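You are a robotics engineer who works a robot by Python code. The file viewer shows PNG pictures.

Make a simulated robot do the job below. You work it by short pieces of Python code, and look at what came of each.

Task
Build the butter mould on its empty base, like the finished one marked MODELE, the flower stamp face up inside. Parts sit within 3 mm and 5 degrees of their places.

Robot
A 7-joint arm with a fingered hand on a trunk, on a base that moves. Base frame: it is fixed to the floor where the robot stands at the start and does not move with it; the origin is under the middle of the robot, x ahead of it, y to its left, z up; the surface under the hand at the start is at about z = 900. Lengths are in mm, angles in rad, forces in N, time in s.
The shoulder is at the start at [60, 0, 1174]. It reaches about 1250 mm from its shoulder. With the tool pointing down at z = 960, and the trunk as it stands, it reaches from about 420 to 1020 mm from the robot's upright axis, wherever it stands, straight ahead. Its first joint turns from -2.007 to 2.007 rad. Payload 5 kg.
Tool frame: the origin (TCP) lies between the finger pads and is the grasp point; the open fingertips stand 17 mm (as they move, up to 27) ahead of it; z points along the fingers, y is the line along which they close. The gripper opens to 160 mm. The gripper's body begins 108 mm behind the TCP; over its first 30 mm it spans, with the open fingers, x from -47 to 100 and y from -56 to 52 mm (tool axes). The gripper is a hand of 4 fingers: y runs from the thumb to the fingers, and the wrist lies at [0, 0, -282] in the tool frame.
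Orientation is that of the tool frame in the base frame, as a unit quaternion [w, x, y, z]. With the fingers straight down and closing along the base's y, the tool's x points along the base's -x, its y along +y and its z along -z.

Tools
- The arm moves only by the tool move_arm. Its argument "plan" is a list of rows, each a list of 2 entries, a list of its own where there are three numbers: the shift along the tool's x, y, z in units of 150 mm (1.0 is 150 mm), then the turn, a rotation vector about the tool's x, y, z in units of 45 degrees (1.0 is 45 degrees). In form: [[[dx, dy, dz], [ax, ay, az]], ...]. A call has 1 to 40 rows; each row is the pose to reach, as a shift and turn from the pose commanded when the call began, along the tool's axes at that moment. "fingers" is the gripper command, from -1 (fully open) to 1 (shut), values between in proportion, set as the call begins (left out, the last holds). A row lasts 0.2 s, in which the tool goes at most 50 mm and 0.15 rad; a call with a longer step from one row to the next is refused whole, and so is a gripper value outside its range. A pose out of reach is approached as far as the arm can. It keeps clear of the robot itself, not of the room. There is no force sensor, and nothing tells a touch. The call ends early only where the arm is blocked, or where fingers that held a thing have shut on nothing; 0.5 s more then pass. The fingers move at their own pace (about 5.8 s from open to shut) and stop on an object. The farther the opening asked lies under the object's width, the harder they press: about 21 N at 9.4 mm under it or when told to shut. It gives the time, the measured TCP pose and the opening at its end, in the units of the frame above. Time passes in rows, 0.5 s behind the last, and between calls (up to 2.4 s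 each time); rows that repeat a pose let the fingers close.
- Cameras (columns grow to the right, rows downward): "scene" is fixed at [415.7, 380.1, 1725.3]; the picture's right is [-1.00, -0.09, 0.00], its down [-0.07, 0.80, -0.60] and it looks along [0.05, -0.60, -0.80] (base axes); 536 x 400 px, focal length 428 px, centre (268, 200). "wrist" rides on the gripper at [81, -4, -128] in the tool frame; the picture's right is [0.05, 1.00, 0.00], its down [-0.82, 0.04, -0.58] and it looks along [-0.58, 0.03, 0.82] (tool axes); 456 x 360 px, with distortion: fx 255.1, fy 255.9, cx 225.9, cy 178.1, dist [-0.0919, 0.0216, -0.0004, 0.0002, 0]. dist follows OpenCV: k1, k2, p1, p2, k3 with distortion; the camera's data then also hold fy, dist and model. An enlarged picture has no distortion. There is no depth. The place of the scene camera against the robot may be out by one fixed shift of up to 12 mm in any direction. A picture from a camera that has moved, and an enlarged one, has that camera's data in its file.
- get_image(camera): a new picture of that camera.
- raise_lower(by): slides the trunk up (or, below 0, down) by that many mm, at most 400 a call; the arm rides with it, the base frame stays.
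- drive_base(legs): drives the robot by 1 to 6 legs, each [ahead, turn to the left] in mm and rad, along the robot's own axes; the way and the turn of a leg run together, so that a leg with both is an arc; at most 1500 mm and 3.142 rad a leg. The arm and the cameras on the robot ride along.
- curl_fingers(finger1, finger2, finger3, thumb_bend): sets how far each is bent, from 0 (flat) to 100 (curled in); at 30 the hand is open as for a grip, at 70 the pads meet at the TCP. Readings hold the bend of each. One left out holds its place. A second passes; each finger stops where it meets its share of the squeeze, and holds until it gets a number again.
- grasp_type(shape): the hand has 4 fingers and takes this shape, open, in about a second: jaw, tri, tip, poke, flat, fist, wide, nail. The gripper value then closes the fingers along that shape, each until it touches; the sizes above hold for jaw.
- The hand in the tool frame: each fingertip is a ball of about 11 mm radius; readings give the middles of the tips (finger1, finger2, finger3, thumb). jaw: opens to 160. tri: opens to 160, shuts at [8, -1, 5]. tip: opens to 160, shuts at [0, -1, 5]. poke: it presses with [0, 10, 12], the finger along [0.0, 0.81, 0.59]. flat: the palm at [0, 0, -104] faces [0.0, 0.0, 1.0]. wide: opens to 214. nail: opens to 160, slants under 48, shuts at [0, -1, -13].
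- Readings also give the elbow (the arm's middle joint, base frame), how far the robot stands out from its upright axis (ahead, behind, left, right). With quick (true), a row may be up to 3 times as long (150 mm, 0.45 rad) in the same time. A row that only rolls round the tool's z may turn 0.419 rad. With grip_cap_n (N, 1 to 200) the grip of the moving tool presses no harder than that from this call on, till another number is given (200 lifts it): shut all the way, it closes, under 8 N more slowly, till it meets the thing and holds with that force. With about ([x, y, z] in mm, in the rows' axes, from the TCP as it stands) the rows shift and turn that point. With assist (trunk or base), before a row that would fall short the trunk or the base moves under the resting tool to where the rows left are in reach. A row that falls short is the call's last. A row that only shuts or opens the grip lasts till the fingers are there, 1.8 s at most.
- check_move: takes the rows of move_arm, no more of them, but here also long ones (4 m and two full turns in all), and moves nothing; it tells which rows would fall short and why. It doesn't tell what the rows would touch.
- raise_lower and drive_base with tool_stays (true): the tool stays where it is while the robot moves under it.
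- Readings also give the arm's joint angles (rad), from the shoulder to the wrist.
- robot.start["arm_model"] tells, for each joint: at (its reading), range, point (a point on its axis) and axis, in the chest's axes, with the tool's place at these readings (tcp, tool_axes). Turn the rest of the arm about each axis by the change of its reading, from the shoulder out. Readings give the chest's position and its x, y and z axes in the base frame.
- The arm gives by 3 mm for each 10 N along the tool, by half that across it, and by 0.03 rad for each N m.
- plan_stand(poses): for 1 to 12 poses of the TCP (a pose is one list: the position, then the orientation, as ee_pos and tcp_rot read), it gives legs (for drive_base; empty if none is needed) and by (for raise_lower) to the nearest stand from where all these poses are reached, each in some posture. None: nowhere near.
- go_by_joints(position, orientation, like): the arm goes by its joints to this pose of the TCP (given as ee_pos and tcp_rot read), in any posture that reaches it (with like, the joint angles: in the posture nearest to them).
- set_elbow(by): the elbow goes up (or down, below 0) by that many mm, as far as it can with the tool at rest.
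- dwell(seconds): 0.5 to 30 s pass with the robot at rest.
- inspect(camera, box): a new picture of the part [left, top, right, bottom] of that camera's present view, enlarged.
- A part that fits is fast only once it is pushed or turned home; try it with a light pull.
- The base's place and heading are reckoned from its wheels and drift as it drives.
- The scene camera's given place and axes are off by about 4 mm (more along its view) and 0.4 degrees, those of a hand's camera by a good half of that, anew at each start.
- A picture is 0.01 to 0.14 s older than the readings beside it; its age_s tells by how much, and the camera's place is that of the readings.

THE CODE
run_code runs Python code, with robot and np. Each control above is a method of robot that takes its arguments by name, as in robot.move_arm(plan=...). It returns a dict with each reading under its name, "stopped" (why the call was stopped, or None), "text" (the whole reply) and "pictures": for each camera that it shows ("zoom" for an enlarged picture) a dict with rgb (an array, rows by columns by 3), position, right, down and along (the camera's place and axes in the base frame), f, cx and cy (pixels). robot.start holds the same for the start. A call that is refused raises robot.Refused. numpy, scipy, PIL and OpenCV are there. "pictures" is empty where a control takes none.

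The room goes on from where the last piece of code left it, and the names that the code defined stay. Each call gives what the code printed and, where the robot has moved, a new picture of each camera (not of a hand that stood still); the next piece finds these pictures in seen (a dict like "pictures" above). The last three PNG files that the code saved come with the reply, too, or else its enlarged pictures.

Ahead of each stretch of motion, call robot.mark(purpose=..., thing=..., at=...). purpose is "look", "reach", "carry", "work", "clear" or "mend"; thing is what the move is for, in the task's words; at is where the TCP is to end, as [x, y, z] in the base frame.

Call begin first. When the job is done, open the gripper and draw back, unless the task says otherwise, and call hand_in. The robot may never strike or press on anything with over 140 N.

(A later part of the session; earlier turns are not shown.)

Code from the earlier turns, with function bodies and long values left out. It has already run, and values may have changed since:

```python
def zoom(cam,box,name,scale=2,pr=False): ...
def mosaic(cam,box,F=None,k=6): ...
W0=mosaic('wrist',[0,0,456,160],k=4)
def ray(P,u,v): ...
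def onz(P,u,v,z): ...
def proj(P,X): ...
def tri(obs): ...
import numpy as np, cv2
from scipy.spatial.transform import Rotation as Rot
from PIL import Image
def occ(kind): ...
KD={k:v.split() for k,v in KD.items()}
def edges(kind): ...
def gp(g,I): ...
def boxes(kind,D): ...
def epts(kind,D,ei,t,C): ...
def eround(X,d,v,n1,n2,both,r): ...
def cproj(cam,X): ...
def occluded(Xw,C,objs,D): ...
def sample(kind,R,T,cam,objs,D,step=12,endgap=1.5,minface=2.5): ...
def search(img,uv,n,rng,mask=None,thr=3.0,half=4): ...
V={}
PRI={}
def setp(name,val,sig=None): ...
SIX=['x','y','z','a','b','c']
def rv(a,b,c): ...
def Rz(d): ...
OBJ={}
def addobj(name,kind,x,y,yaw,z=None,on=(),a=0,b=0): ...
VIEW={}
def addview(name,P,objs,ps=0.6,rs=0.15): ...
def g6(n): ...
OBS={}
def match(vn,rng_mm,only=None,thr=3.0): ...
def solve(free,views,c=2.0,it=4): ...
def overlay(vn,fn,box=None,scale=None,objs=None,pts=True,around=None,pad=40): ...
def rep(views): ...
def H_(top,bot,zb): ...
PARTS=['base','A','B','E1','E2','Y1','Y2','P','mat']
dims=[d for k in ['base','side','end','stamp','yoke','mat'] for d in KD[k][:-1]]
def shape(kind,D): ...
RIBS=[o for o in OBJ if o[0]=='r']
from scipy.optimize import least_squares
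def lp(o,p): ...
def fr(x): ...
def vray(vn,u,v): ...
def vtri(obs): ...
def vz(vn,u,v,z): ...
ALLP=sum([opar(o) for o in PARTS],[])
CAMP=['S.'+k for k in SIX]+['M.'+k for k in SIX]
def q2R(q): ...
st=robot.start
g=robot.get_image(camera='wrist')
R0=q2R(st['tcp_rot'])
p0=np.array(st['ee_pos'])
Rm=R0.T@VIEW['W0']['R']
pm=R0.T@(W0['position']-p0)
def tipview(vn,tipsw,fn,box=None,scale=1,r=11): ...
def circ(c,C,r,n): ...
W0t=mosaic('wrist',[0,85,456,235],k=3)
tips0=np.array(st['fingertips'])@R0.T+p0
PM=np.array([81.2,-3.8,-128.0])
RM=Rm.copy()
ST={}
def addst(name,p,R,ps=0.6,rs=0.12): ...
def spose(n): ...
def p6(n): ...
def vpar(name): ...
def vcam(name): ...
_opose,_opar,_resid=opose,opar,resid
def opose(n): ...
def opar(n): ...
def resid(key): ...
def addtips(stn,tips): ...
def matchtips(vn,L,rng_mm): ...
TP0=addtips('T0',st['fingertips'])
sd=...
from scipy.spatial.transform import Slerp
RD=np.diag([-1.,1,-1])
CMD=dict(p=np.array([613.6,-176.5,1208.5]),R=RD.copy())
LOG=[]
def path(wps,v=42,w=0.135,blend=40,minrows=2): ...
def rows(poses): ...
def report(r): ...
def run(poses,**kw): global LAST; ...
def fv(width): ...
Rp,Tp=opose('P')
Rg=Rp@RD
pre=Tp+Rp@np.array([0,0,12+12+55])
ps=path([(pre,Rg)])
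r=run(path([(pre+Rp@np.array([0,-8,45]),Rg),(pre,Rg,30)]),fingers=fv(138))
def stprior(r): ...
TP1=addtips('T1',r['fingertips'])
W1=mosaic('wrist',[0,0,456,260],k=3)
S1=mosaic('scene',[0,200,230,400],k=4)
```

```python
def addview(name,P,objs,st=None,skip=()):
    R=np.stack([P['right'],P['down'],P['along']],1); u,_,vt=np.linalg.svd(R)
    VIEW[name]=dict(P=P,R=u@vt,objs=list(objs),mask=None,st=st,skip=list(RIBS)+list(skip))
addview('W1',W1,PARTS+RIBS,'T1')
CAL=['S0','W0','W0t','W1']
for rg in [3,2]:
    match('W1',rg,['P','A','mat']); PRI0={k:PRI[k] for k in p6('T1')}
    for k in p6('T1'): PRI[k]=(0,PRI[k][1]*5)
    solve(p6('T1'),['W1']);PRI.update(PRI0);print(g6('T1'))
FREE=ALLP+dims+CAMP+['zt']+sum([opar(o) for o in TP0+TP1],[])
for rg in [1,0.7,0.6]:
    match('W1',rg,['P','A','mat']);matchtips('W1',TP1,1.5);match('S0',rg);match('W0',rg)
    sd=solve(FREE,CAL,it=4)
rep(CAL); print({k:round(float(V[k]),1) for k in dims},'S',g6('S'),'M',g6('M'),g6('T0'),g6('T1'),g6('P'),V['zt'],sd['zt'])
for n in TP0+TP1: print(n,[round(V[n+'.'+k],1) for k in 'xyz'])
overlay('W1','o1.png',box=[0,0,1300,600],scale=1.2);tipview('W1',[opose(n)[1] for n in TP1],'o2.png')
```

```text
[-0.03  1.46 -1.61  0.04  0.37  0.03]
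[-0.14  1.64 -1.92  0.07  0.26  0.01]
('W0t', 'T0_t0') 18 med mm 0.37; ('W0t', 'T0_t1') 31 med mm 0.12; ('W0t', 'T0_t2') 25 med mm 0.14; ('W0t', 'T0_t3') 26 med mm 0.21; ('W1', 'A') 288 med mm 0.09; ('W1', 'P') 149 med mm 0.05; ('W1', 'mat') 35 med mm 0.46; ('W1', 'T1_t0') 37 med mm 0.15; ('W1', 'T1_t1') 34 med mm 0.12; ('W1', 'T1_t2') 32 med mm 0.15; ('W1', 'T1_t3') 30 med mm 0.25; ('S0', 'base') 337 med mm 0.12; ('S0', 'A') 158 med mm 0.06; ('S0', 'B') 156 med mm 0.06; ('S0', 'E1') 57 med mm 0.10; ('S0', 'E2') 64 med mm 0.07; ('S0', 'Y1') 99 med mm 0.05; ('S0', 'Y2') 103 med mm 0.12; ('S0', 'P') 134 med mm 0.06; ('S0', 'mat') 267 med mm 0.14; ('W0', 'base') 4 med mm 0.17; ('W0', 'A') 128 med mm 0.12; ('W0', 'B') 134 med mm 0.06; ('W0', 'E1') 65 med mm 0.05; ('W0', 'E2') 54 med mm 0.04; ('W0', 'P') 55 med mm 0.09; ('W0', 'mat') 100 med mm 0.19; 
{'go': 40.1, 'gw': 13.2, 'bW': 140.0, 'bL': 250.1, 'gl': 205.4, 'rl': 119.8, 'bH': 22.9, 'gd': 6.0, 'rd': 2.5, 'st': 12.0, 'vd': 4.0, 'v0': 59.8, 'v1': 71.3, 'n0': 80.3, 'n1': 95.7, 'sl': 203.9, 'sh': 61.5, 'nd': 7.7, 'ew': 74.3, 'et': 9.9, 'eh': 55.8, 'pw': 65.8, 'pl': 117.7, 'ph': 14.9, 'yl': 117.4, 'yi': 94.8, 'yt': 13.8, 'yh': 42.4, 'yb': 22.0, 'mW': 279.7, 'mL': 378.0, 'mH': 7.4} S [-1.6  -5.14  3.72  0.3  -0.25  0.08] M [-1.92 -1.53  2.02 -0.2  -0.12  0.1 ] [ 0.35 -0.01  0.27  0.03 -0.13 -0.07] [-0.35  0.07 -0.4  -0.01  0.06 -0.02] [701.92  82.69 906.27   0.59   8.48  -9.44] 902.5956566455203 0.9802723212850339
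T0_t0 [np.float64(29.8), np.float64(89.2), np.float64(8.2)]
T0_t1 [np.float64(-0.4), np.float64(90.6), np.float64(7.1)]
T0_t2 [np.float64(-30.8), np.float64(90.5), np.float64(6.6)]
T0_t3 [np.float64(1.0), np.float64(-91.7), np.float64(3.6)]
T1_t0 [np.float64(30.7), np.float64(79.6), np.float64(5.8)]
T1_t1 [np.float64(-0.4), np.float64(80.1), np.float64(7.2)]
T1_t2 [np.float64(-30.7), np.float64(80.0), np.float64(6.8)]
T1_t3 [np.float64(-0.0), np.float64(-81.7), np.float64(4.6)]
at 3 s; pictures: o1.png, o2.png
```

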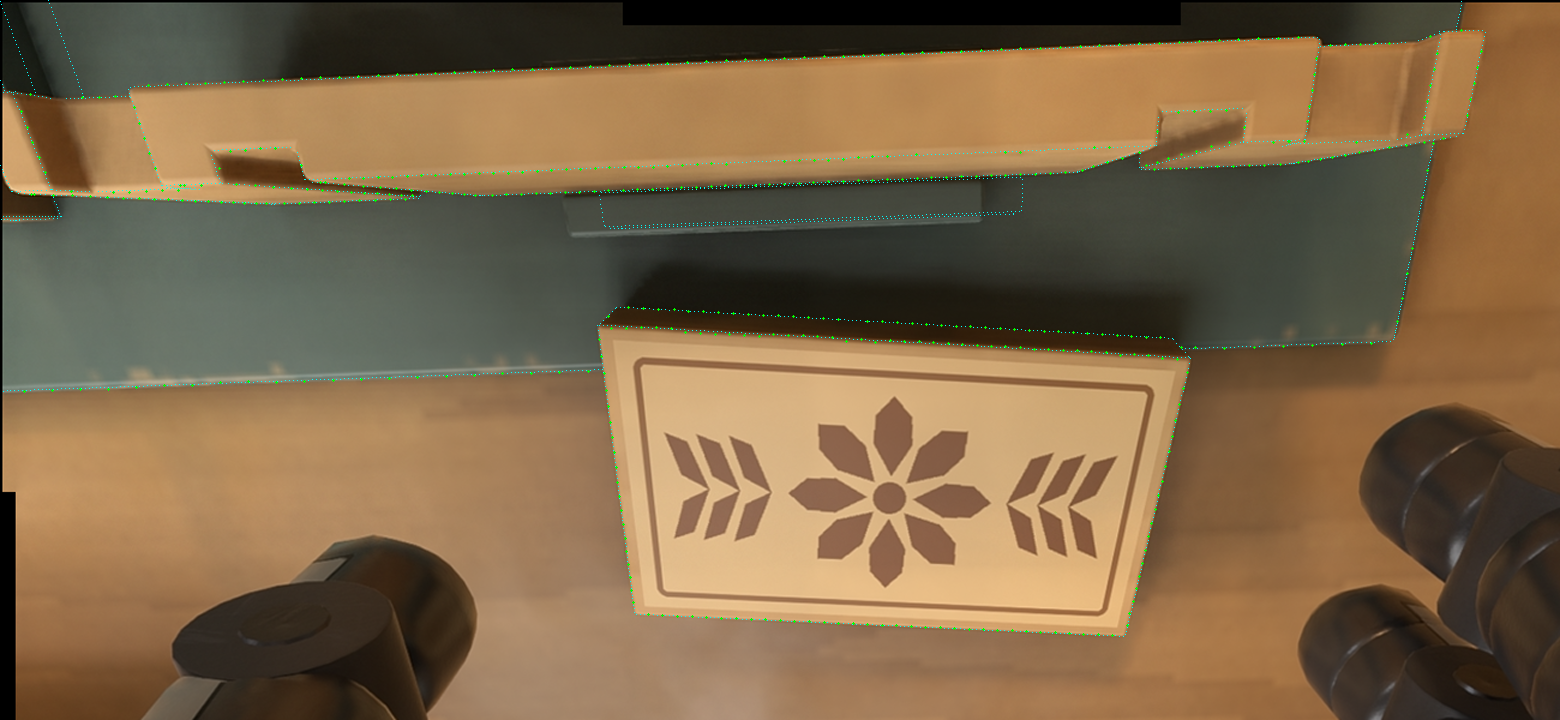

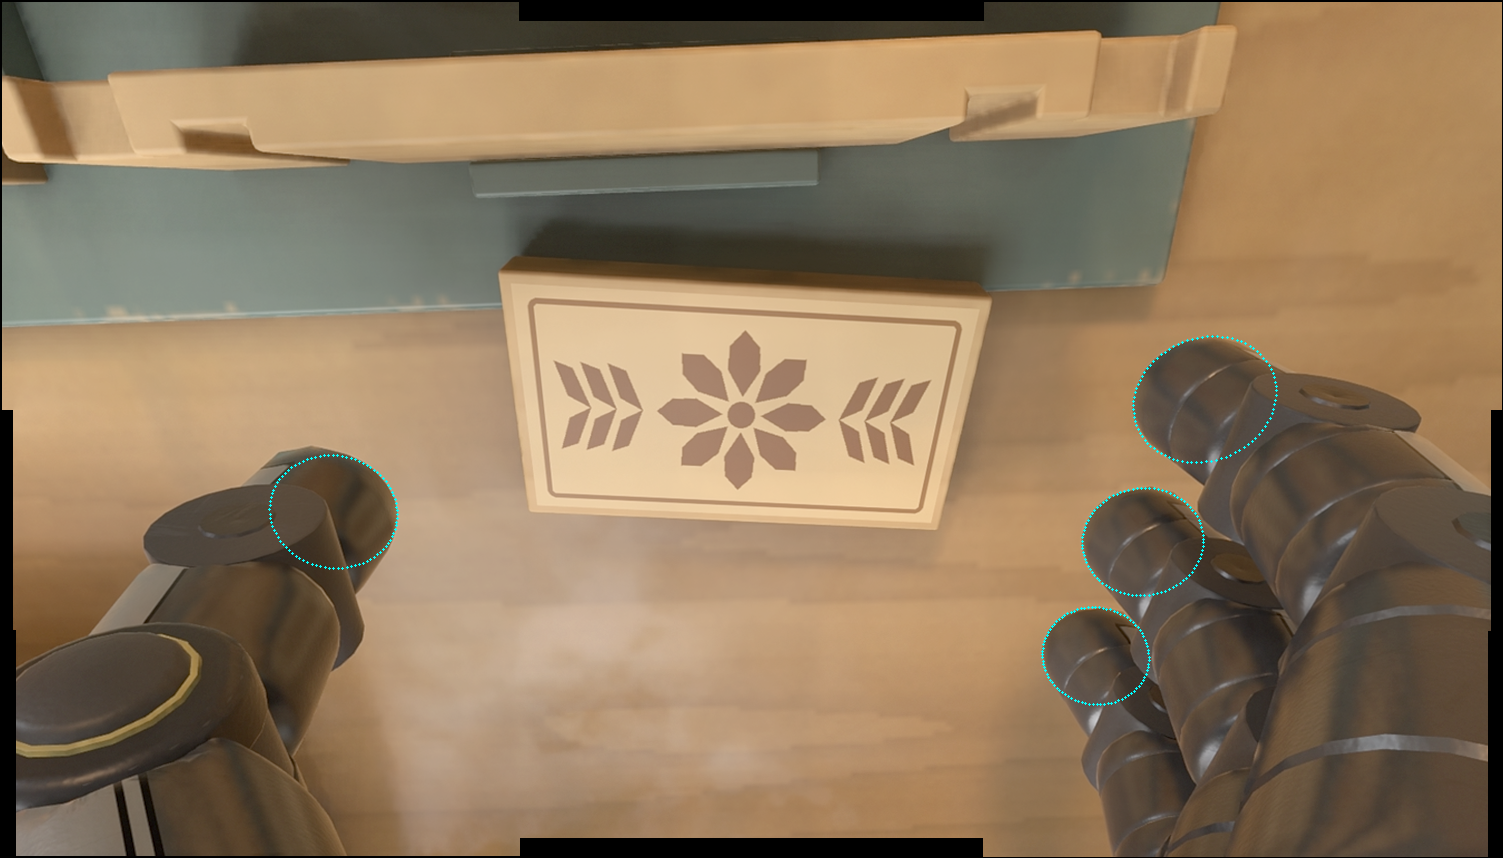

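```python
def bias(stn):
    R,p=spose(stn); return p-CMD['p'],np.degrees(Rot.from_matrix(R@CMD['R'].T).as_rotvec())
print(bias('T1'))
BP=bias('T1')[0]
Rp,Tp=opose('P');Rg=Rp@RD@rv(-0.95,0,0)
tn=np.array([[30.5,70,6.6],[-0.3,70,6.6],[-30.5,70,6.6],[0.2,-72,4.3]])
mid=(tn[1]+tn[3])/2
pg=Tp+Rp@np.array([0,0,11.9])-Rg@mid
print(((tn@Rg.T+pg)-Tp)@Rp,(tn@Rg.T+pg)[:,2]-11-V['zt'])
r=run(path([(pg-BP+Rp[:,2]*12,Rg,20),(pg-BP,Rg,8)]),fingers=fv(130))
def station(name,objs,wbox=[0,0,456,260],sbox=None,k=3,r=None,ps=0.6,rs=0.12):
    r=r or LAST
    addst('T'+name,*stprior(r),ps=ps,rs=rs);ST['T'+name]['cmd']=dict(CMD);ST['T'+name]['tips']=addtips('T'+name,r['fingertips']);ST['T'+name]['r']=r
    addview('W'+name,mosaic('wrist',wbox,k=k),objs,'T'+name)
    if sbox: addview('S'+name,mosaic('scene',sbox),objs,'T'+name)
station('2',PARTS+RIBS)
for rg in [2,1,0.6]:
    match('W2',rg,['P','A']);matchtips('W2',ST['T2']['tips'],1.5);solve(p6('T2')+sum([opar(o) for o in ST['T2']['tips']],[]),['W2'])
rep(['W2']);print(g6('T2'),bias('T2'));print((np.array([opose(n)[1] for n in ST['T2']['tips']])-Tp)@Rp)
overlay('W2','o1.png')
```

```text
(array([-0.34,  0.85,  1.19]), array([ 0.03,  0.05, -0.02]))
[[-30.55  71.01  11.93]
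 [  0.25  71.01  11.93]
 [ 30.45  71.01  11.93]
 [ -0.25 -71.01  11.87]] [ 7.96  3.43 -1.01  5.46]
t 4.5 stopped None pos [705.3, 84.3, 923.4] err [0.39 1.73 1.15] roterr deg [-0.04 -0.04 -0.03]
  w 129.3 tips [[29.6, 74.7, 5.5], [-0.9, 74.1, 6.9], [-29.3, 75.2, 7.2], [-0.1, -77.6, 3.7]] bend [38.0, 38.0, 38.0, 38.0] 
  q [0.077, 0.726, 0.257, 1.724, -0.164, 0.853, -1.157] chest [0.9, 0.6, 1173.8] elbow [422.9, -16.7, 1518.7]
  cam-derived err [1.91 1.25 1.3 ] [ 0.09 -0.11 -0.26]
('W2', 'A') 232 med mm 0.09; ('W2', 'P') 172 med mm 0.21; ('W2', 'T2_t1') 11 med mm 0.04; ('W2', 'T2_t2') 19 med mm 0.14; ('W2', 'T2_t3') 22 med mm 0.16; 
[ 0.71 -0.45 -0.39 -0.29 -0.56 -0.03] (array([1.86, 1.04, 0.83]), array([-0.23, -0.65, -0.24]))
[[-27.09  76.37  12.61]
 [  3.17  76.39  11.83]
 [ 32.65  76.47  12.25]
 [  2.35 -74.96  12.31]]
at 4 s; pictures: scene, wrist, o1.png
```

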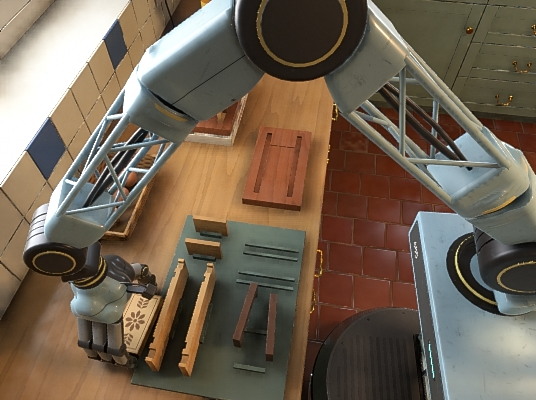

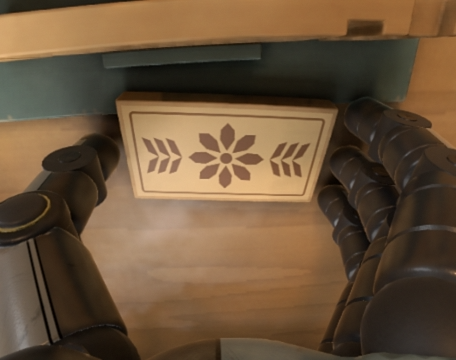

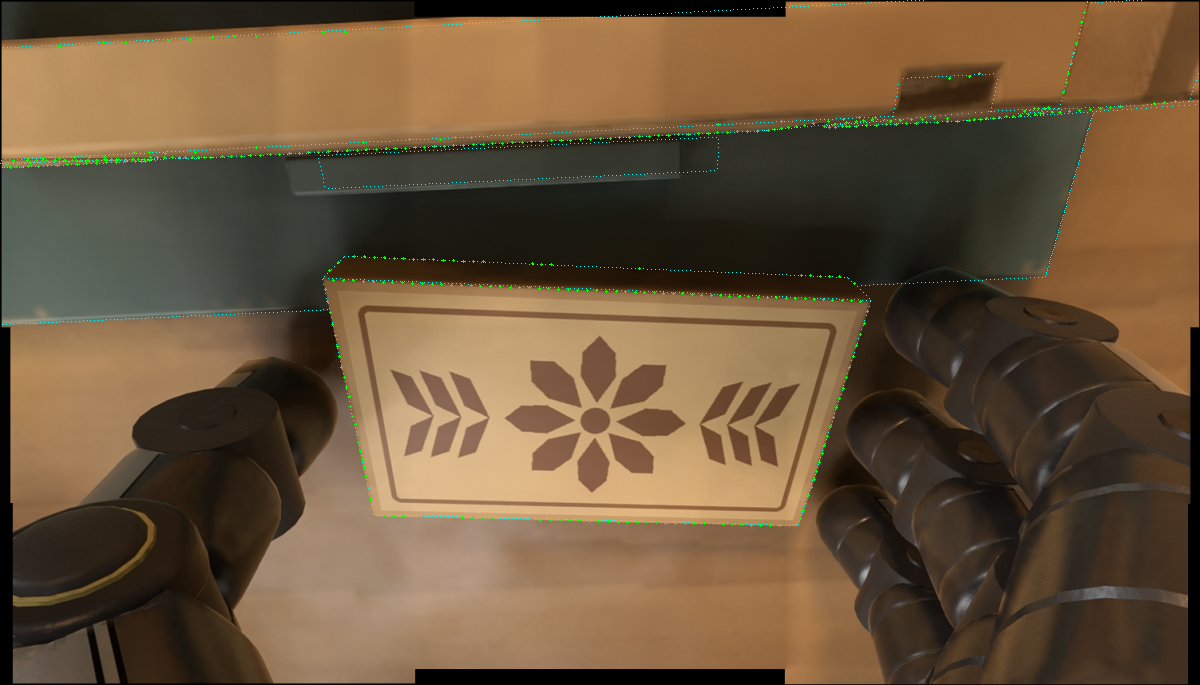

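```python
OBS.pop(('W2','A'))
for k in p6('T2'): V[k]=0
for rg in [1.5,0.8,0.5]:
    match('W2',rg,['P','mat']);matchtips('W2',ST['T2']['tips'],1.5);solve(p6('T2')+sum([opar(o) for o in ST['T2']['tips']],[]),['W2'])
rep(['W2']);print(g6('T2'),bias('T2'));print((np.array([opose(n)[1] for n in ST['T2']['tips']])-Tp)@Rp)
overlay('W2','o1.png',box=[250,280,1300,760])
```

```text
('W2', 'P') 128 med mm 0.05; ('W2', 'mat') 25 med mm 0.10; ('W2', 'T2_t1') 11 med mm 0.04; ('W2', 'T2_t2') 19 med mm 0.14; ('W2', 'T2_t3') 22 med mm 0.17; 
[ 0.87 -0.61 -0.61  0.01  0.01 -0.04] (array([2.02, 0.88, 0.61]), array([ 0.07, -0.08, -0.25]))
[[-26.96  76.24  13.  ]
 [  3.29  76.28  11.9 ]
 [ 32.77  76.37  12.  ]
 [  2.55 -75.07  11.85]]
at 4 s; pictures: o1.png
```

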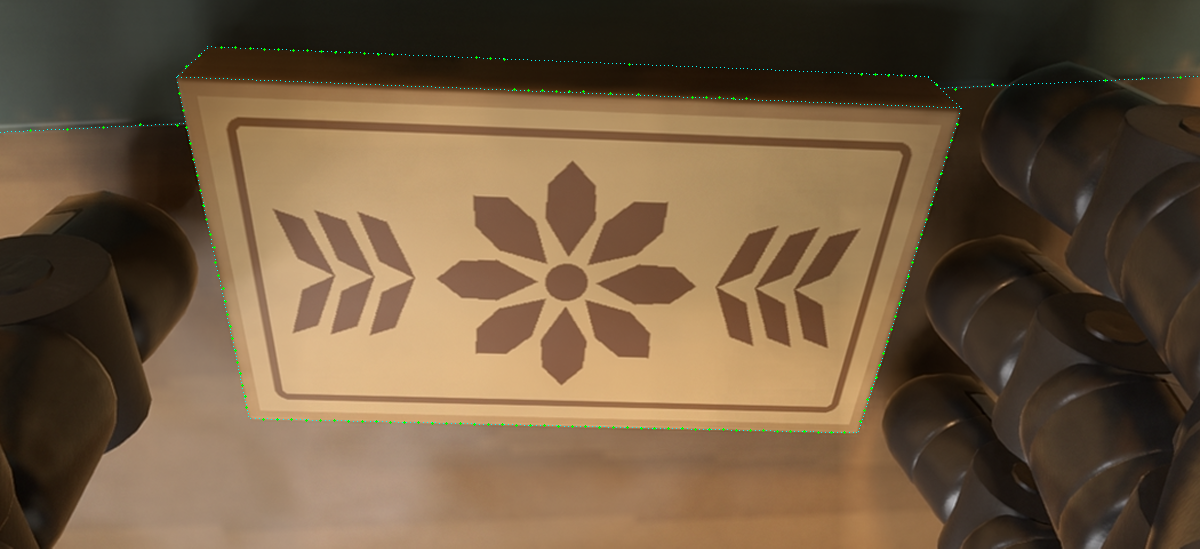

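```python
r=run(path([(CMD['p']+Rp@np.array([-2.5,-0.5,0]),CMD['R'])]))
station('3',PARTS+RIBS,wbox=[60,60,400,240])
def fitst(name,objs,rgs=(2,1,0.5),tips=True,free=(),views=None):
    T='T'+name;views=views or [v for v in('W'+name,'S'+name) if v in VIEW]
    for rg in rgs:
        for v in views: match(v,rg,objs)
        if tips: matchtips('W'+name,ST[T]['tips'],1.5)
        sd=solve(p6(T)+list(free)+(sum([opar(o) for o in ST[T]['tips']],[]) if tips else []),views)
    rep(views);print('st',g6(T),'bias',*bias(T));return sd
fitst('3',['P','mat']);print((np.array([opose(n)[1] for n in ST['T3']['tips']])-Tp)@Rp)
```

```text
t 5.1 stopped None pos [704.2, 83.2, 923.3] err [1.81 0.72 0.68] roterr deg [-0.04 -0.16 -0.03]
  w 129.3 tips [[29.6, 74.7, 5.5], [-0.9, 74.1, 6.9], [-29.3, 75.2, 7.2], [-0.1, -77.6, 3.7]] bend [38.0, 38.0, 38.0, 38.0] 
  q [0.079, 0.721, 0.257, 1.735, -0.164, 0.848, -1.157] chest [0.7, 0.6, 1173.8] elbow [419.8, -18.3, 1522.8]
  cam-derived err [-0.05  1.14  1.23] [-0.01 -0.19 -0.26]
('W3', 'P') 134 med mm 0.05; ('W3', 'mat') 10 med mm 0.15; ('W3', 'T3_t1') 11 med mm 0.03; ('W3', 'T3_t2') 19 med mm 0.11; ('W3', 'T3_t3') 23 med mm 0.15; 
st [ 0.54 -0.41 -0.47  0.    0.01 -0.06] bias [1.42 0.52 0.49] [-0.02 -0.17 -0.26]
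[[-29.93  75.29  12.65]
 [  0.31  75.35  11.6 ]
 [ 29.82  75.56  11.84]
 [ -0.56 -76.34  11.83]]
at 5 s; pictures: scene, wrist, 103_zoom.png, 104_zoom.png, 105_zoom.png
```

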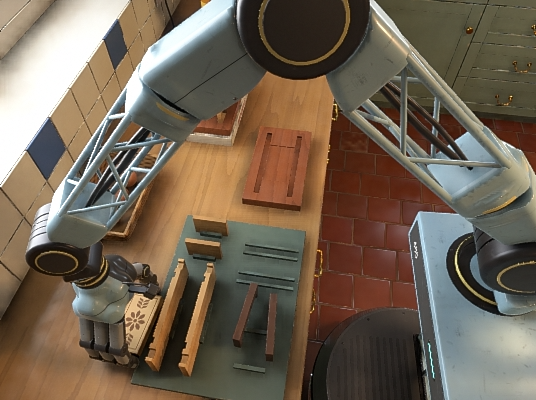

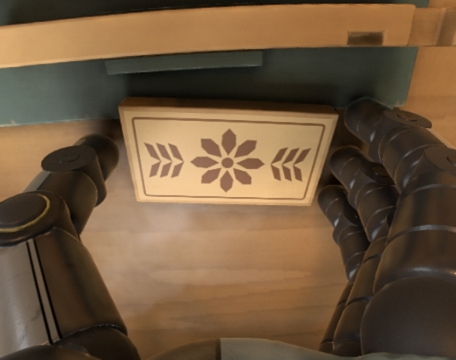

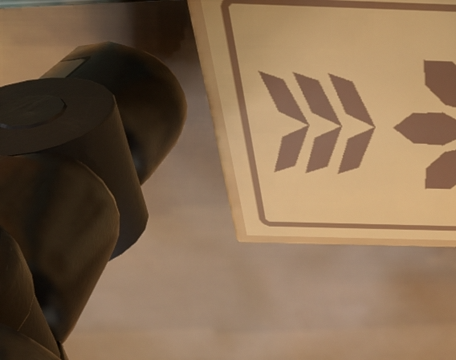

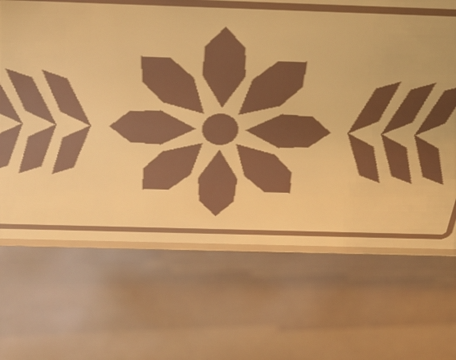

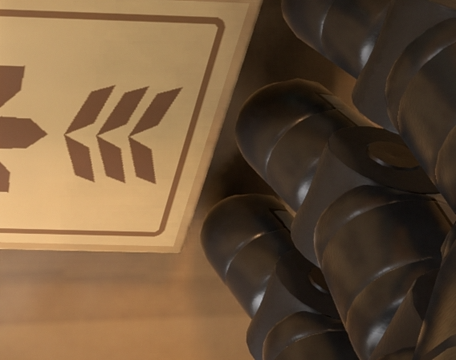

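```python
def hold(n=1): return [(CMD['p'],CMD['R'])]*n
r=run(hold(1),fingers=1,grip_cap_n=9)
def addfree(name,kind,R,T,ps=30,rs=10):
    # split R into tilt (about base x,y) and yaw
    n=R[:,2];ax=np.cross([0,0,1],n);s=np.linalg.norm(ax);t=np.degrees(ax/max(s,1e-12)*np.arctan2(s,n[2]));Y=rv(*t).T@R
    OBJ[name]=dict(kind=kind,on=(),free=True)
    for k,v in zip(SIX,list(T)+[t[0],t[1],np.degrees(np.arctan2(Y[1,0],Y[0,0]))]): setp(name+'.'+k,v,ps if k in 'xyz' else rs)
def inhand(o,stn):
    R,p=spose(stn);Ro,To=opose(o);return R.T@Ro,R.T@(To-p)
def swap(L,a,b): return [b if x==a else x for x in L]
addfree('P4','stamp',Rp,Tp)
station('4',swap(PARTS,'P','P4')+RIBS,wbox=[60,60,400,240])
fitst('4',['P4'],free=p6('P4'),tips=False);R_,T_=opose('P4');print(g6('P4'),g6('P'));print((np.array([opose(n)[1] for n in ST['T4']['tips']])-T_)@R_)
overlay('W4','o1.png')
```

```text
t 6.8 stopped None pos [704.2, 82.9, 923.7] err [1.81 0.42 1.08] roterr deg [-0.04 -0.16 -0.03]
  w 113.0 tips [[29.4, 65.0, 6.2], [0.5, 65.6, 7.0], [-29.9, 66.4, 6.6], [-0.4, -71.4, 4.1]] bend [43.0, 42.0, 42.0, 42.0] 
  q [0.077, 0.721, 0.257, 1.733, -0.164, 0.85, -1.155] chest [0.7, 0.5, 1173.8] elbow [419.8, -18.3, 1522.8]
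  cam-derived err [-0.03  0.89  1.6 ] [-0.1  -0.15 -0.25]
('W4', 'P4') 88 med mm 0.11; 
st [-0.  0.  0. -0. -0. -0.] bias [0.89 0.65 1.34] [-0.09 -0.15 -0.2 ]
[703.03  81.05 903.9    2.71   8.92  -8.06] [701.92  82.69 906.27   0.59   8.48  -9.44]
[[-30.55  68.33  11.81]
 [ -1.63  68.04  11.48]
 [ 28.77  67.93  12.37]
 [ -4.96 -68.84  17.01]]
at 7 s; pictures: scene, wrist, o1.png
```

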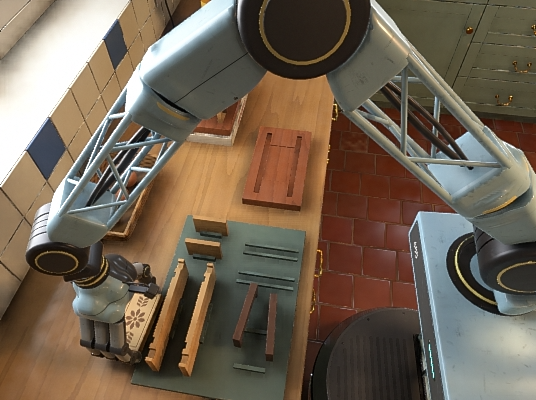

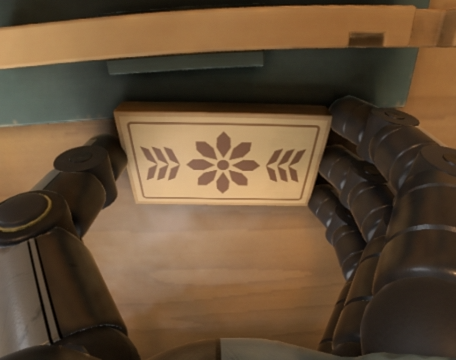

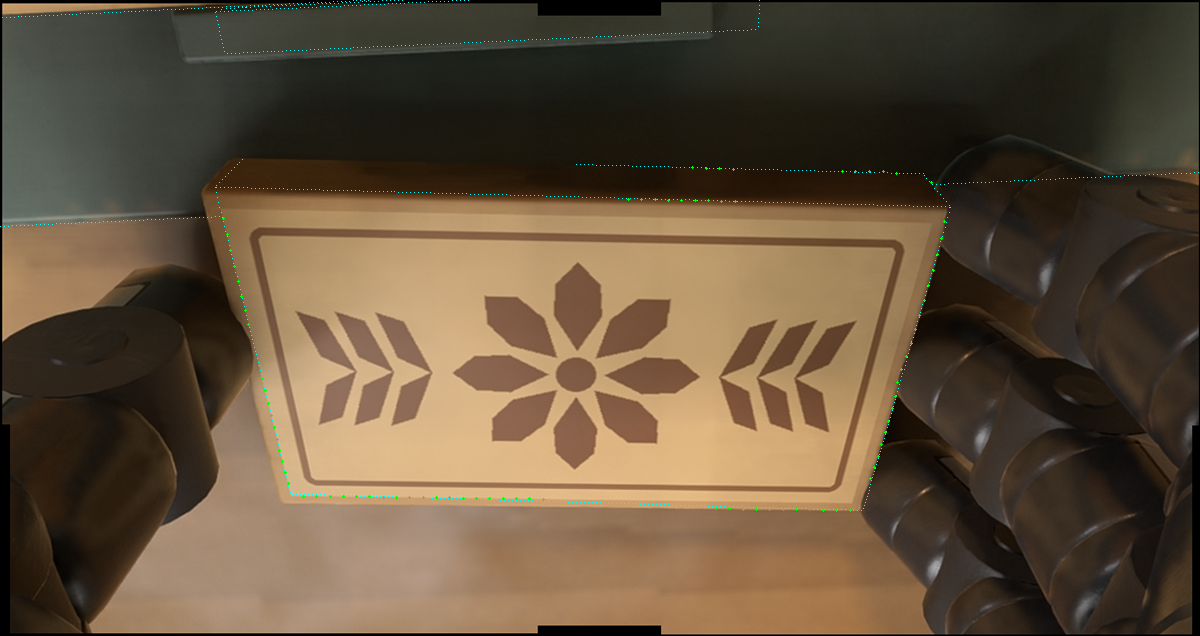

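```python
gx,gy=np.meshgrid(np.arange(-30,30.01,0.2),np.arange(-56,56.01,0.2))
def rect(vn,o):
    R,T=opose(o);uv=cproj(vcam(vn),np.stack([gx.ravel(),gy.ravel(),np.full(gx.size,V['ph'])],1)@R.T+T).astype(np.float32)
    g=cv2.remap(VIEW[vn]['P']['rgb'][...,1].astype(np.float32),uv[:,0].reshape(gx.shape),uv[:,1].reshape(gx.shape),cv2.INTER_CUBIC)
    return g/(cv2.GaussianBlur(cv2.dilate(g,np.ones((45,45))),(0,0),15)+1)
TPL=rect('W1','P')
def fitstamp(vn,o):
    for bl in [41,11,5]:
        cc,Hh=cv2.findTransformECC(TPL,rect(vn,o),np.eye(3,dtype=np.float32),cv2.MOTION_HOMOGRAPHY,(3,100,1e-6),None,bl)
        q=np.array([[x,y] for x in(20,150,280) for y in (20,150,280,410,540)],float);q2=cv2.perspectiveTransform(q[None],Hh)[0]
        L=lambda q:np.c_[q[:,0]*.2-30,q[:,1]*.2-56,np.full(len(q),V['ph'])]
        R,T=opose(o);uv=cproj(vcam(vn),L(q2)@R.T+T)
        def f(x):
            for k,v in zip(p6(o),x): V[k]=v
            R,T=opose(o);return (cproj(vcam(vn),L(q)@R.T+T)-uv).ravel()
        s=least_squares(f,g6(o));f(s.x)
    print('ecc',round(cc,3),'rms',s.fun.std().round(2),g6(o))
fitstamp('W4','P4');fitst('4',['P4','mat'],rgs=(0.6,0.5),free=p6('P4'),tips=False);R_,T_=opose('P4');print(g6('P4'));print((np.array([opose(n)[1] for n in ST['T4']['tips']])-T_)@R_)
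```

```text
ecc 0.987 rms 0.06 [702.48  80.13 906.64   1.24   9.49  -8.15]
('W4', 'P4') 130 med mm 0.04; ('W4', 'mat') 9 med mm 0.10; 
st [ 0.12 -0.01  0.03  0.   -0.   -0.02] bias [1.   0.64 1.37] [-0.08 -0.15 -0.22]
[702.53  80.16 906.61   1.38   9.62  -8.12]
[[-29.92  68.89  10.66]
 [ -1.    68.69  10.58]
 [ 29.39  68.64  11.74]
 [ -3.98 -68.3   12.69]]
at 7 s; pictures: none, as the robot has not moved
```

```python
Rb,Tb=opose('base');print(Tb,V['base.c'])
robot.mark(purpose='carry',thing='flower stamp',at=(Tb+[0,0,V['bH']+16]).round(1).tolist())
r=run(path([(CMD['p']+[1,0,10],CMD['R'],6),(CMD['p']+[2,0,35],CMD['R'],14)]))
def carry(old,ost,new,nst):
    Rh,Th=inhand(old,ost);R,p=spose(nst);addfree(new,OBJ[old]['kind'],R@Rh,p+R@Th)
def ih(o,stn,ref=RD):
    Rh,Th=inhand(o,stn);print(o,'in hand',Th,np.degrees(Rot.from_matrix(Rh@ref).as_rotvec()))
station('5',swap(PARTS,'P','P5')+RIBS,wbox=[0,0,456,240]);carry('P4','T4','P5','T5')
fitstamp('W5','P5');fitst('5',['P5'],rgs=(0.6,0.5),free=p6('P5'),tips=False);ih('P4','T4');ih('P5','T5')
R_,T_=opose('P5');print((np.array([opose(n)[1] for n in ST['T5']['tips']])-T_)@R_)
overlay('W5','o1.png',around=['P5'],scale=0.8)
```

```text
[ 453.7  -350.21  902.6 ] -4.387084278683416
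t 8.4 stopped None pos [705.2, 84.8, 956.7] err [ 0.81  2.32 -0.92] roterr deg [-0.04 -0.16 -0.03]
  w 111.7 tips [[29.4, 65.0, 6.2], [0.5, 65.6, 7.0], [-29.9, 66.4, 6.6], [-0.4, -71.4, 4.1]] bend [43.0, 42.0, 42.0, 42.0] 
  q [0.086, 0.679, 0.269, 1.721, -0.152, 0.906, -1.162] chest [0.8, 0.6, 1173.8] elbow [405.1, -17.3, 1534.8]
  cam-derived err [0.66 1.39 0.63] [ 0.18 -0.09 -0.25]
ecc 0.991 rms 0.02 [704.29  81.37 940.13   1.41   9.52  -8.13]
('W5', 'P5') 190 med mm 0.04; 
st [-0.  0.  0.  0.  0. -0.] bias [ 0.73  1.86 -0.15] [ 0.12 -0.1  -0.2 ]
P4 in hand [-2.15 -3.1  17.24] [ 0.32  1.42 -1.6 ]
P5 in hand [-2.27 -3.2  17.46] [ 0.36  1.14 -1.64]
[[-29.93  69.01  11.08]
 [ -1.02  68.79  10.86]
 [ 29.38  68.71  11.86]
 [ -4.08 -68.2   12.87]]
at 8 s; pictures: scene, wrist, o1.png
```

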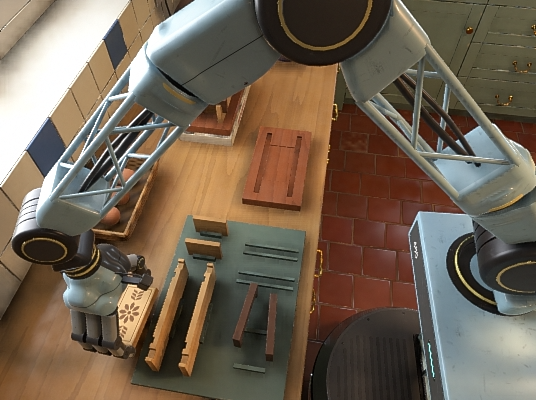

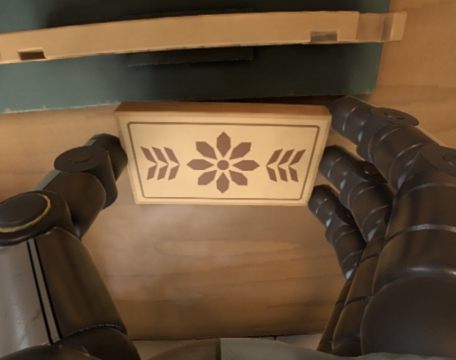

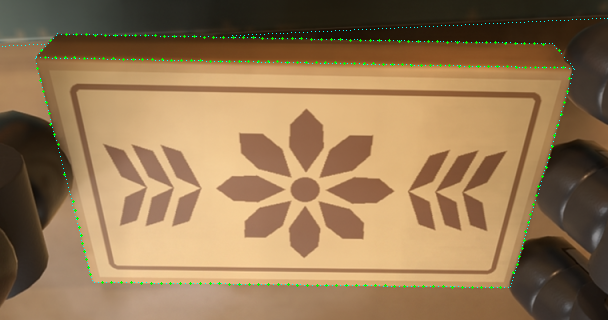

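```python
BP=np.array([0.8,0.9,0.7])
Rh,Th=inhand('P5','T5')
Rt=Rb@Rh.T;pt=Tb+[0,0,V['bH']+20]-Rt@Th-BP
Rmid=Slerp([0,1],Rot.from_matrix([CMD['R'],Rt]))(0.2).as_matrix()
ps=path([([700,60,1030],Rmid,30),([560,-170,1035],Rt,40),(pt+[8,15,50],Rt,40),(pt,Rt,22)])
print(len(ps),robot.check_move(plan=rows(ps))['text'])
r=run(ps)
station('6',swap(PARTS,'P','P6')+RIBS,wbox=[0,0,456,240],sbox=[235,110,325,220]);carry('P5','T5','P6','T6')
fitstamp('W6','P6');ih('P6','T6')
overlay('W6','o1.png');overlay('S6','o2.png')
```

```text
19 every row is in reach
fingertips at the last pose, as now bent (base frame): [[428.0, -279.0, 956.0], [458.0, -281.0, 956.0], [488.0, -283.0, 956.0], [443.0, -417.0, 958.0]]
t 12.6 stopped None pos [450.6, -346.9, 962.4] err [-0.02  0.87  0.2 ] roterr deg [ 0.26  0.11 -0.17]
  w 111.7 tips [[29.4, 65.0, 6.2], [0.5, 65.6, 7.0], [-29.9, 66.4, 6.6], [-0.4, -71.4, 4.1]] bend [43.0, 42.0, 42.0, 42.0] 
  q [0.881, 0.421, 0.168, 2.175, -0.093, 0.545, -2.114] chest [0.7, 0.3, 1173.8] elbow [220.5, -184.3, 1611.9]
  cam-derived err [-0.23 -0.11 -0.28] [ 0.19 -0.02 -0.28]
ecc 0.992 rms 0.02 [ 452.67 -350.62  944.98    0.11    0.17   -4.75]
P6 in hand [-2.18 -3.15 17.19] [ 0.48  1.28 -1.52]
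at 13 s; pictures: scene, wrist, o1.png, o2.png
```

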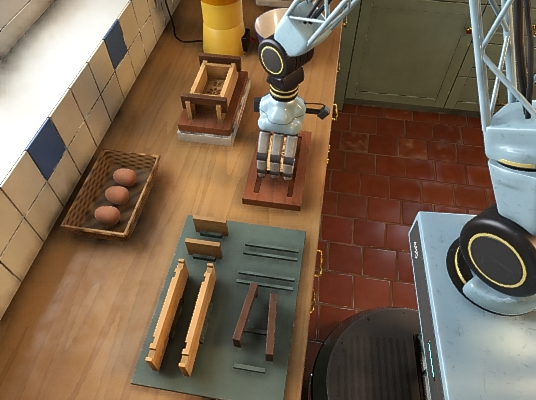

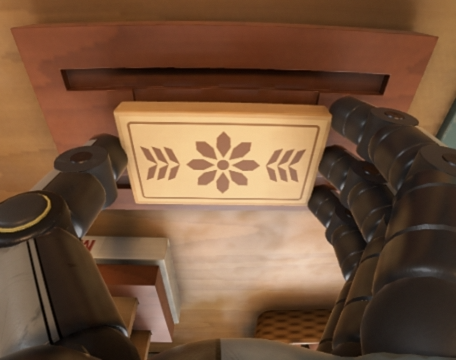

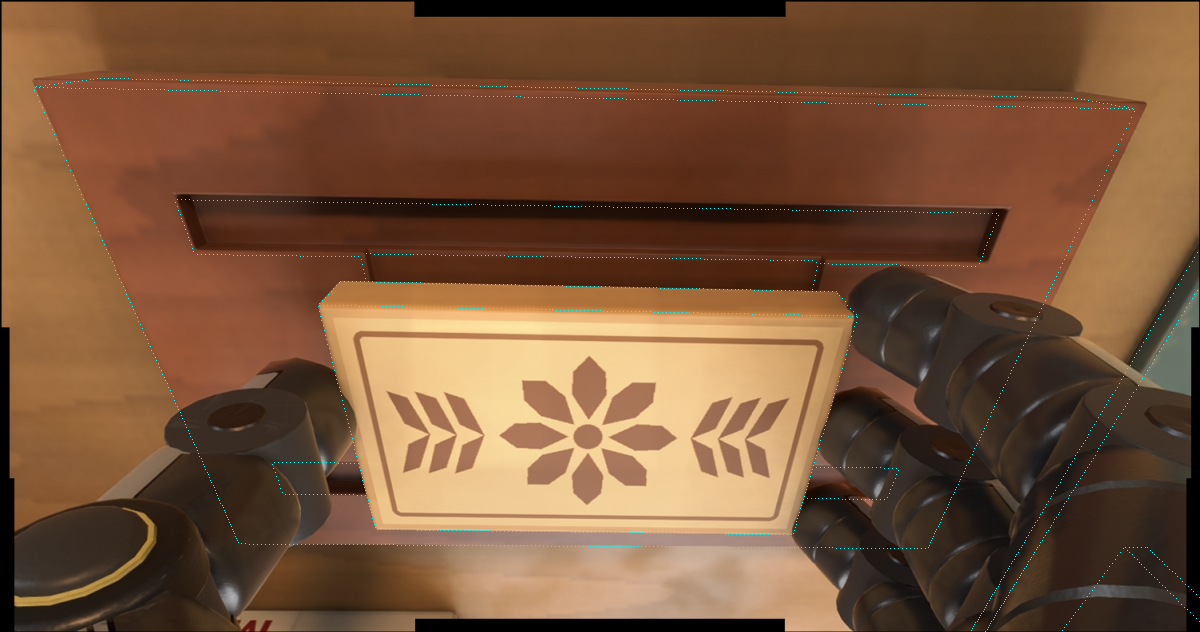

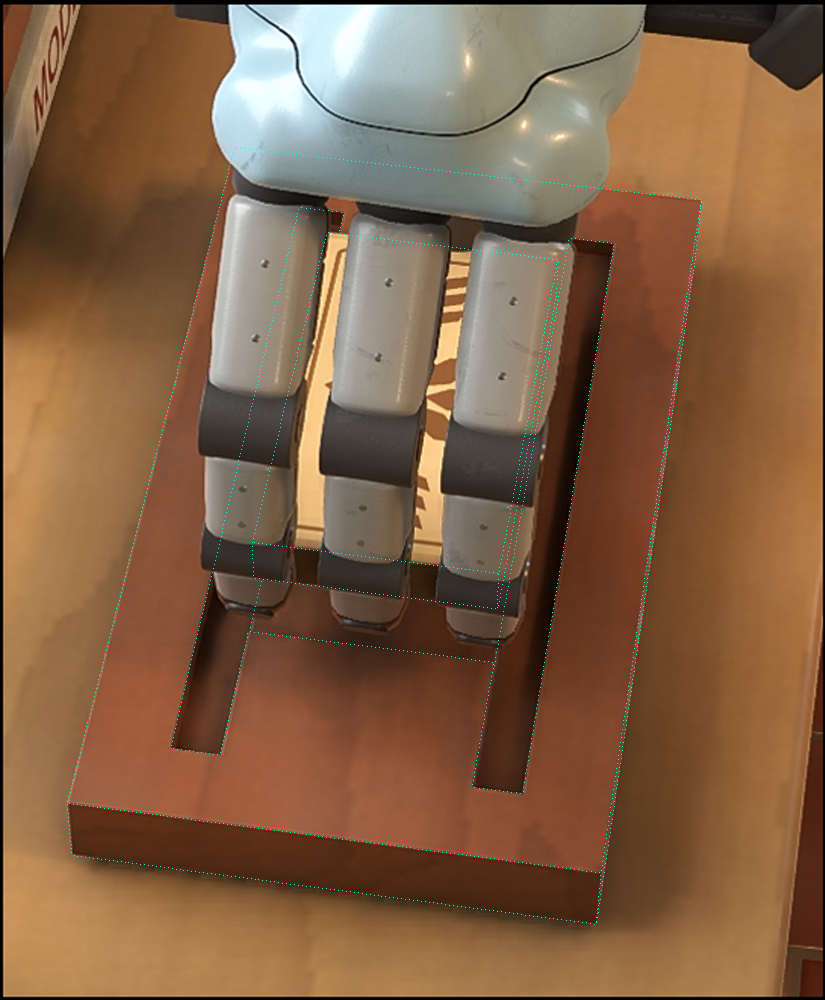

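```python
def handmask(vn):
    w=VIEW[vn];cam=vcam(vn);R,p=spose(w['st']);m=np.zeros(w['P']['rgb'].shape[:2],np.uint8)
    tips=np.array(ST[w['st']]['r']['fingertips']);chains=[]
    for i,t in enumerate(tips):
        s=-1 if i==3 else 1;b=np.array([t[0],s*42,-112.]);d=t-b;L=np.linalg.norm(d);n=np.array([0,d[2],-d[1]])/L*s
        h=max(4,np.sqrt(max(0,70**2-(L/2)**2))*0.8)
        chains.append([(t,12.5),(b+d*0.85+n*h*0.55,15),(b+d*0.5+n*h,17),(b,18)])
    if w['P']['cam']=='scene':
        chains+=[[(np.array([0,0,-135.]),62),(np.array([0,0,-280.]),50)],[(np.array([40,0,-135.]),15),(np.array([88,-4,-135.]),22)]]
    for ch in chains:
        for (a,ra),(b,rb) in zip(ch[:-1],ch[1:]):
            for u in np.linspace(0,1,10):
                c=R@(a+(b-a)*u)+p;X=circ(c,cam[1],ra+(rb-ra)*u,24)
                if ((X-cam[1])@cam[0][:,2]).min()>3: cv2.fillConvexPoly(m,np.round(cproj(cam,X)).astype(np.int32),1)
    w['mask']=m;return m
handmask('W6');handmask('S6')
OBJ['base']['on']=('zb',);setp('zb',V['zt'],3)
for rg in [2,1]:
    match('W6',rg,['base']);PRI0={k:PRI[k] for k in p6('T6')}
    for k in p6('T6'): PRI[k]=(0,PRI[k][1]*5)
    solve(p6('T6'),['W6']);PRI.update(PRI0);print(g6('T6'))
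CAL=['S0','W0','W0t','W1','W2','W3','W6']
FREE=ALLP+dims+CAMP+['zt','zb']+sum([opar(o) for o in TP0+TP1],[])+p6('T2')+p6('T3')+p6('T6')
for rg in [0.7,0.6,0.5]:
    match('W6',rg,['base']);match('S0',rg);match('W0',rg)
    sd=solve(FREE,CAL,it=4)
rep(['W6','S0']); print({k:round(float(V[k]),2) for k in dims},'S',g6('S'),'M',g6('M'),*[g6('T%d'%i) for i in(0,1,2,3,6)],V['zt'],V['zb'],sd['zb'])
carry('P5','T5','P6','T6');fitstamp('W6','P6')
for rg in (0.6,0.5): match('W6',rg,['P6']);solve(p6('P6'),['W6'])
def rel(o,ref='base',yaw=0):
    Rb,Tb=opose(ref);R,T=opose(o);a=Rb.T@(T-Tb),np.degrees(Rot.from_matrix(Rb.T@R@Rz(-yaw)).as_rotvec());print(o,'rel',ref,*a);return a
rel('P6');ih('P6','T6')
overlay('W6','o1.png');overlay('S6','o2.png',around=['P6'])
SM=mosaic('scene',[170,48,260,148]);Image.fromarray(SM['rgb']).resize((1080,1200),Image.LANCZOS).save('o3.png')
```

```text
[ 0.51 -1.04  0.68  0.58  0.32  0.05]
[ 1.08 -0.84  0.62  0.53  0.67  0.07]
('W6', 'base') 268 med mm 0.07; ('S0', 'base') 325 med mm 0.15; ('S0', 'A') 158 med mm 0.06; ('S0', 'B') 156 med mm 0.06; ('S0', 'E1') 57 med mm 0.10; ('S0', 'E2') 64 med mm 0.08; ('S0', 'Y1') 99 med mm 0.05; ('S0', 'Y2') 103 med mm 0.13; ('S0', 'P') 134 med mm 0.05; ('S0', 'mat') 266 med mm 0.19; 
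{'go': 40.18, 'gw': 13.35, 'bW': 139.82, 'bL': 250.08, 'gl': 205.18, 'rl': 119.78, 'bH': 22.51, 'gd': 6.0, 'rd': 3.23, 'st': 11.99, 'vd': 3.96, 'v0': 59.85, 'v1': 71.34, 'n0': 80.37, 'n1': 95.7, 'sl': 204.02, 'sh': 61.57, 'nd': 7.7, 'ew': 74.38, 'et': 9.89, 'eh': 55.82, 'pw': 65.98, 'pl': 117.82, 'ph': 14.69, 'yl': 117.49, 'yi': 94.84, 'yt': 13.78, 'yh': 42.44, 'yb': 21.97, 'mW': 279.86, 'mL': 378.21, 'mH': 7.86} S [-2.12 -4.79  4.31  0.29 -0.24  0.09] M [-2.18 -1.73  1.84 -0.06 -0.06  0.14] [-0.18  0.18  0.49 -0.01 -0.26 -0.09] [-0.79  0.38 -0.23 -0.06 -0.05 -0.03] [ 0.4  -0.29 -0.5  -0.02 -0.02 -0.04] [ 0.07 -0.1  -0.34  0.   -0.   -0.05] [ 0.51 -0.11  0.45  0.17  0.28  0.06] 902.153681482955 903.4512243796939 0.5361843955729969
ecc 0.992 rms 0.02 [ 453.   -350.71  945.58    0.35    0.58   -4.69]
P6 rel base [ 0.24 -1.07 41.78] [ 0.17  0.6  -0.38]
P6 in hand [-2.2  -3.18 17.37] [ 0.56  1.41 -1.43]
at 13 s; pictures: o1.png, o2.png, o3.png
```

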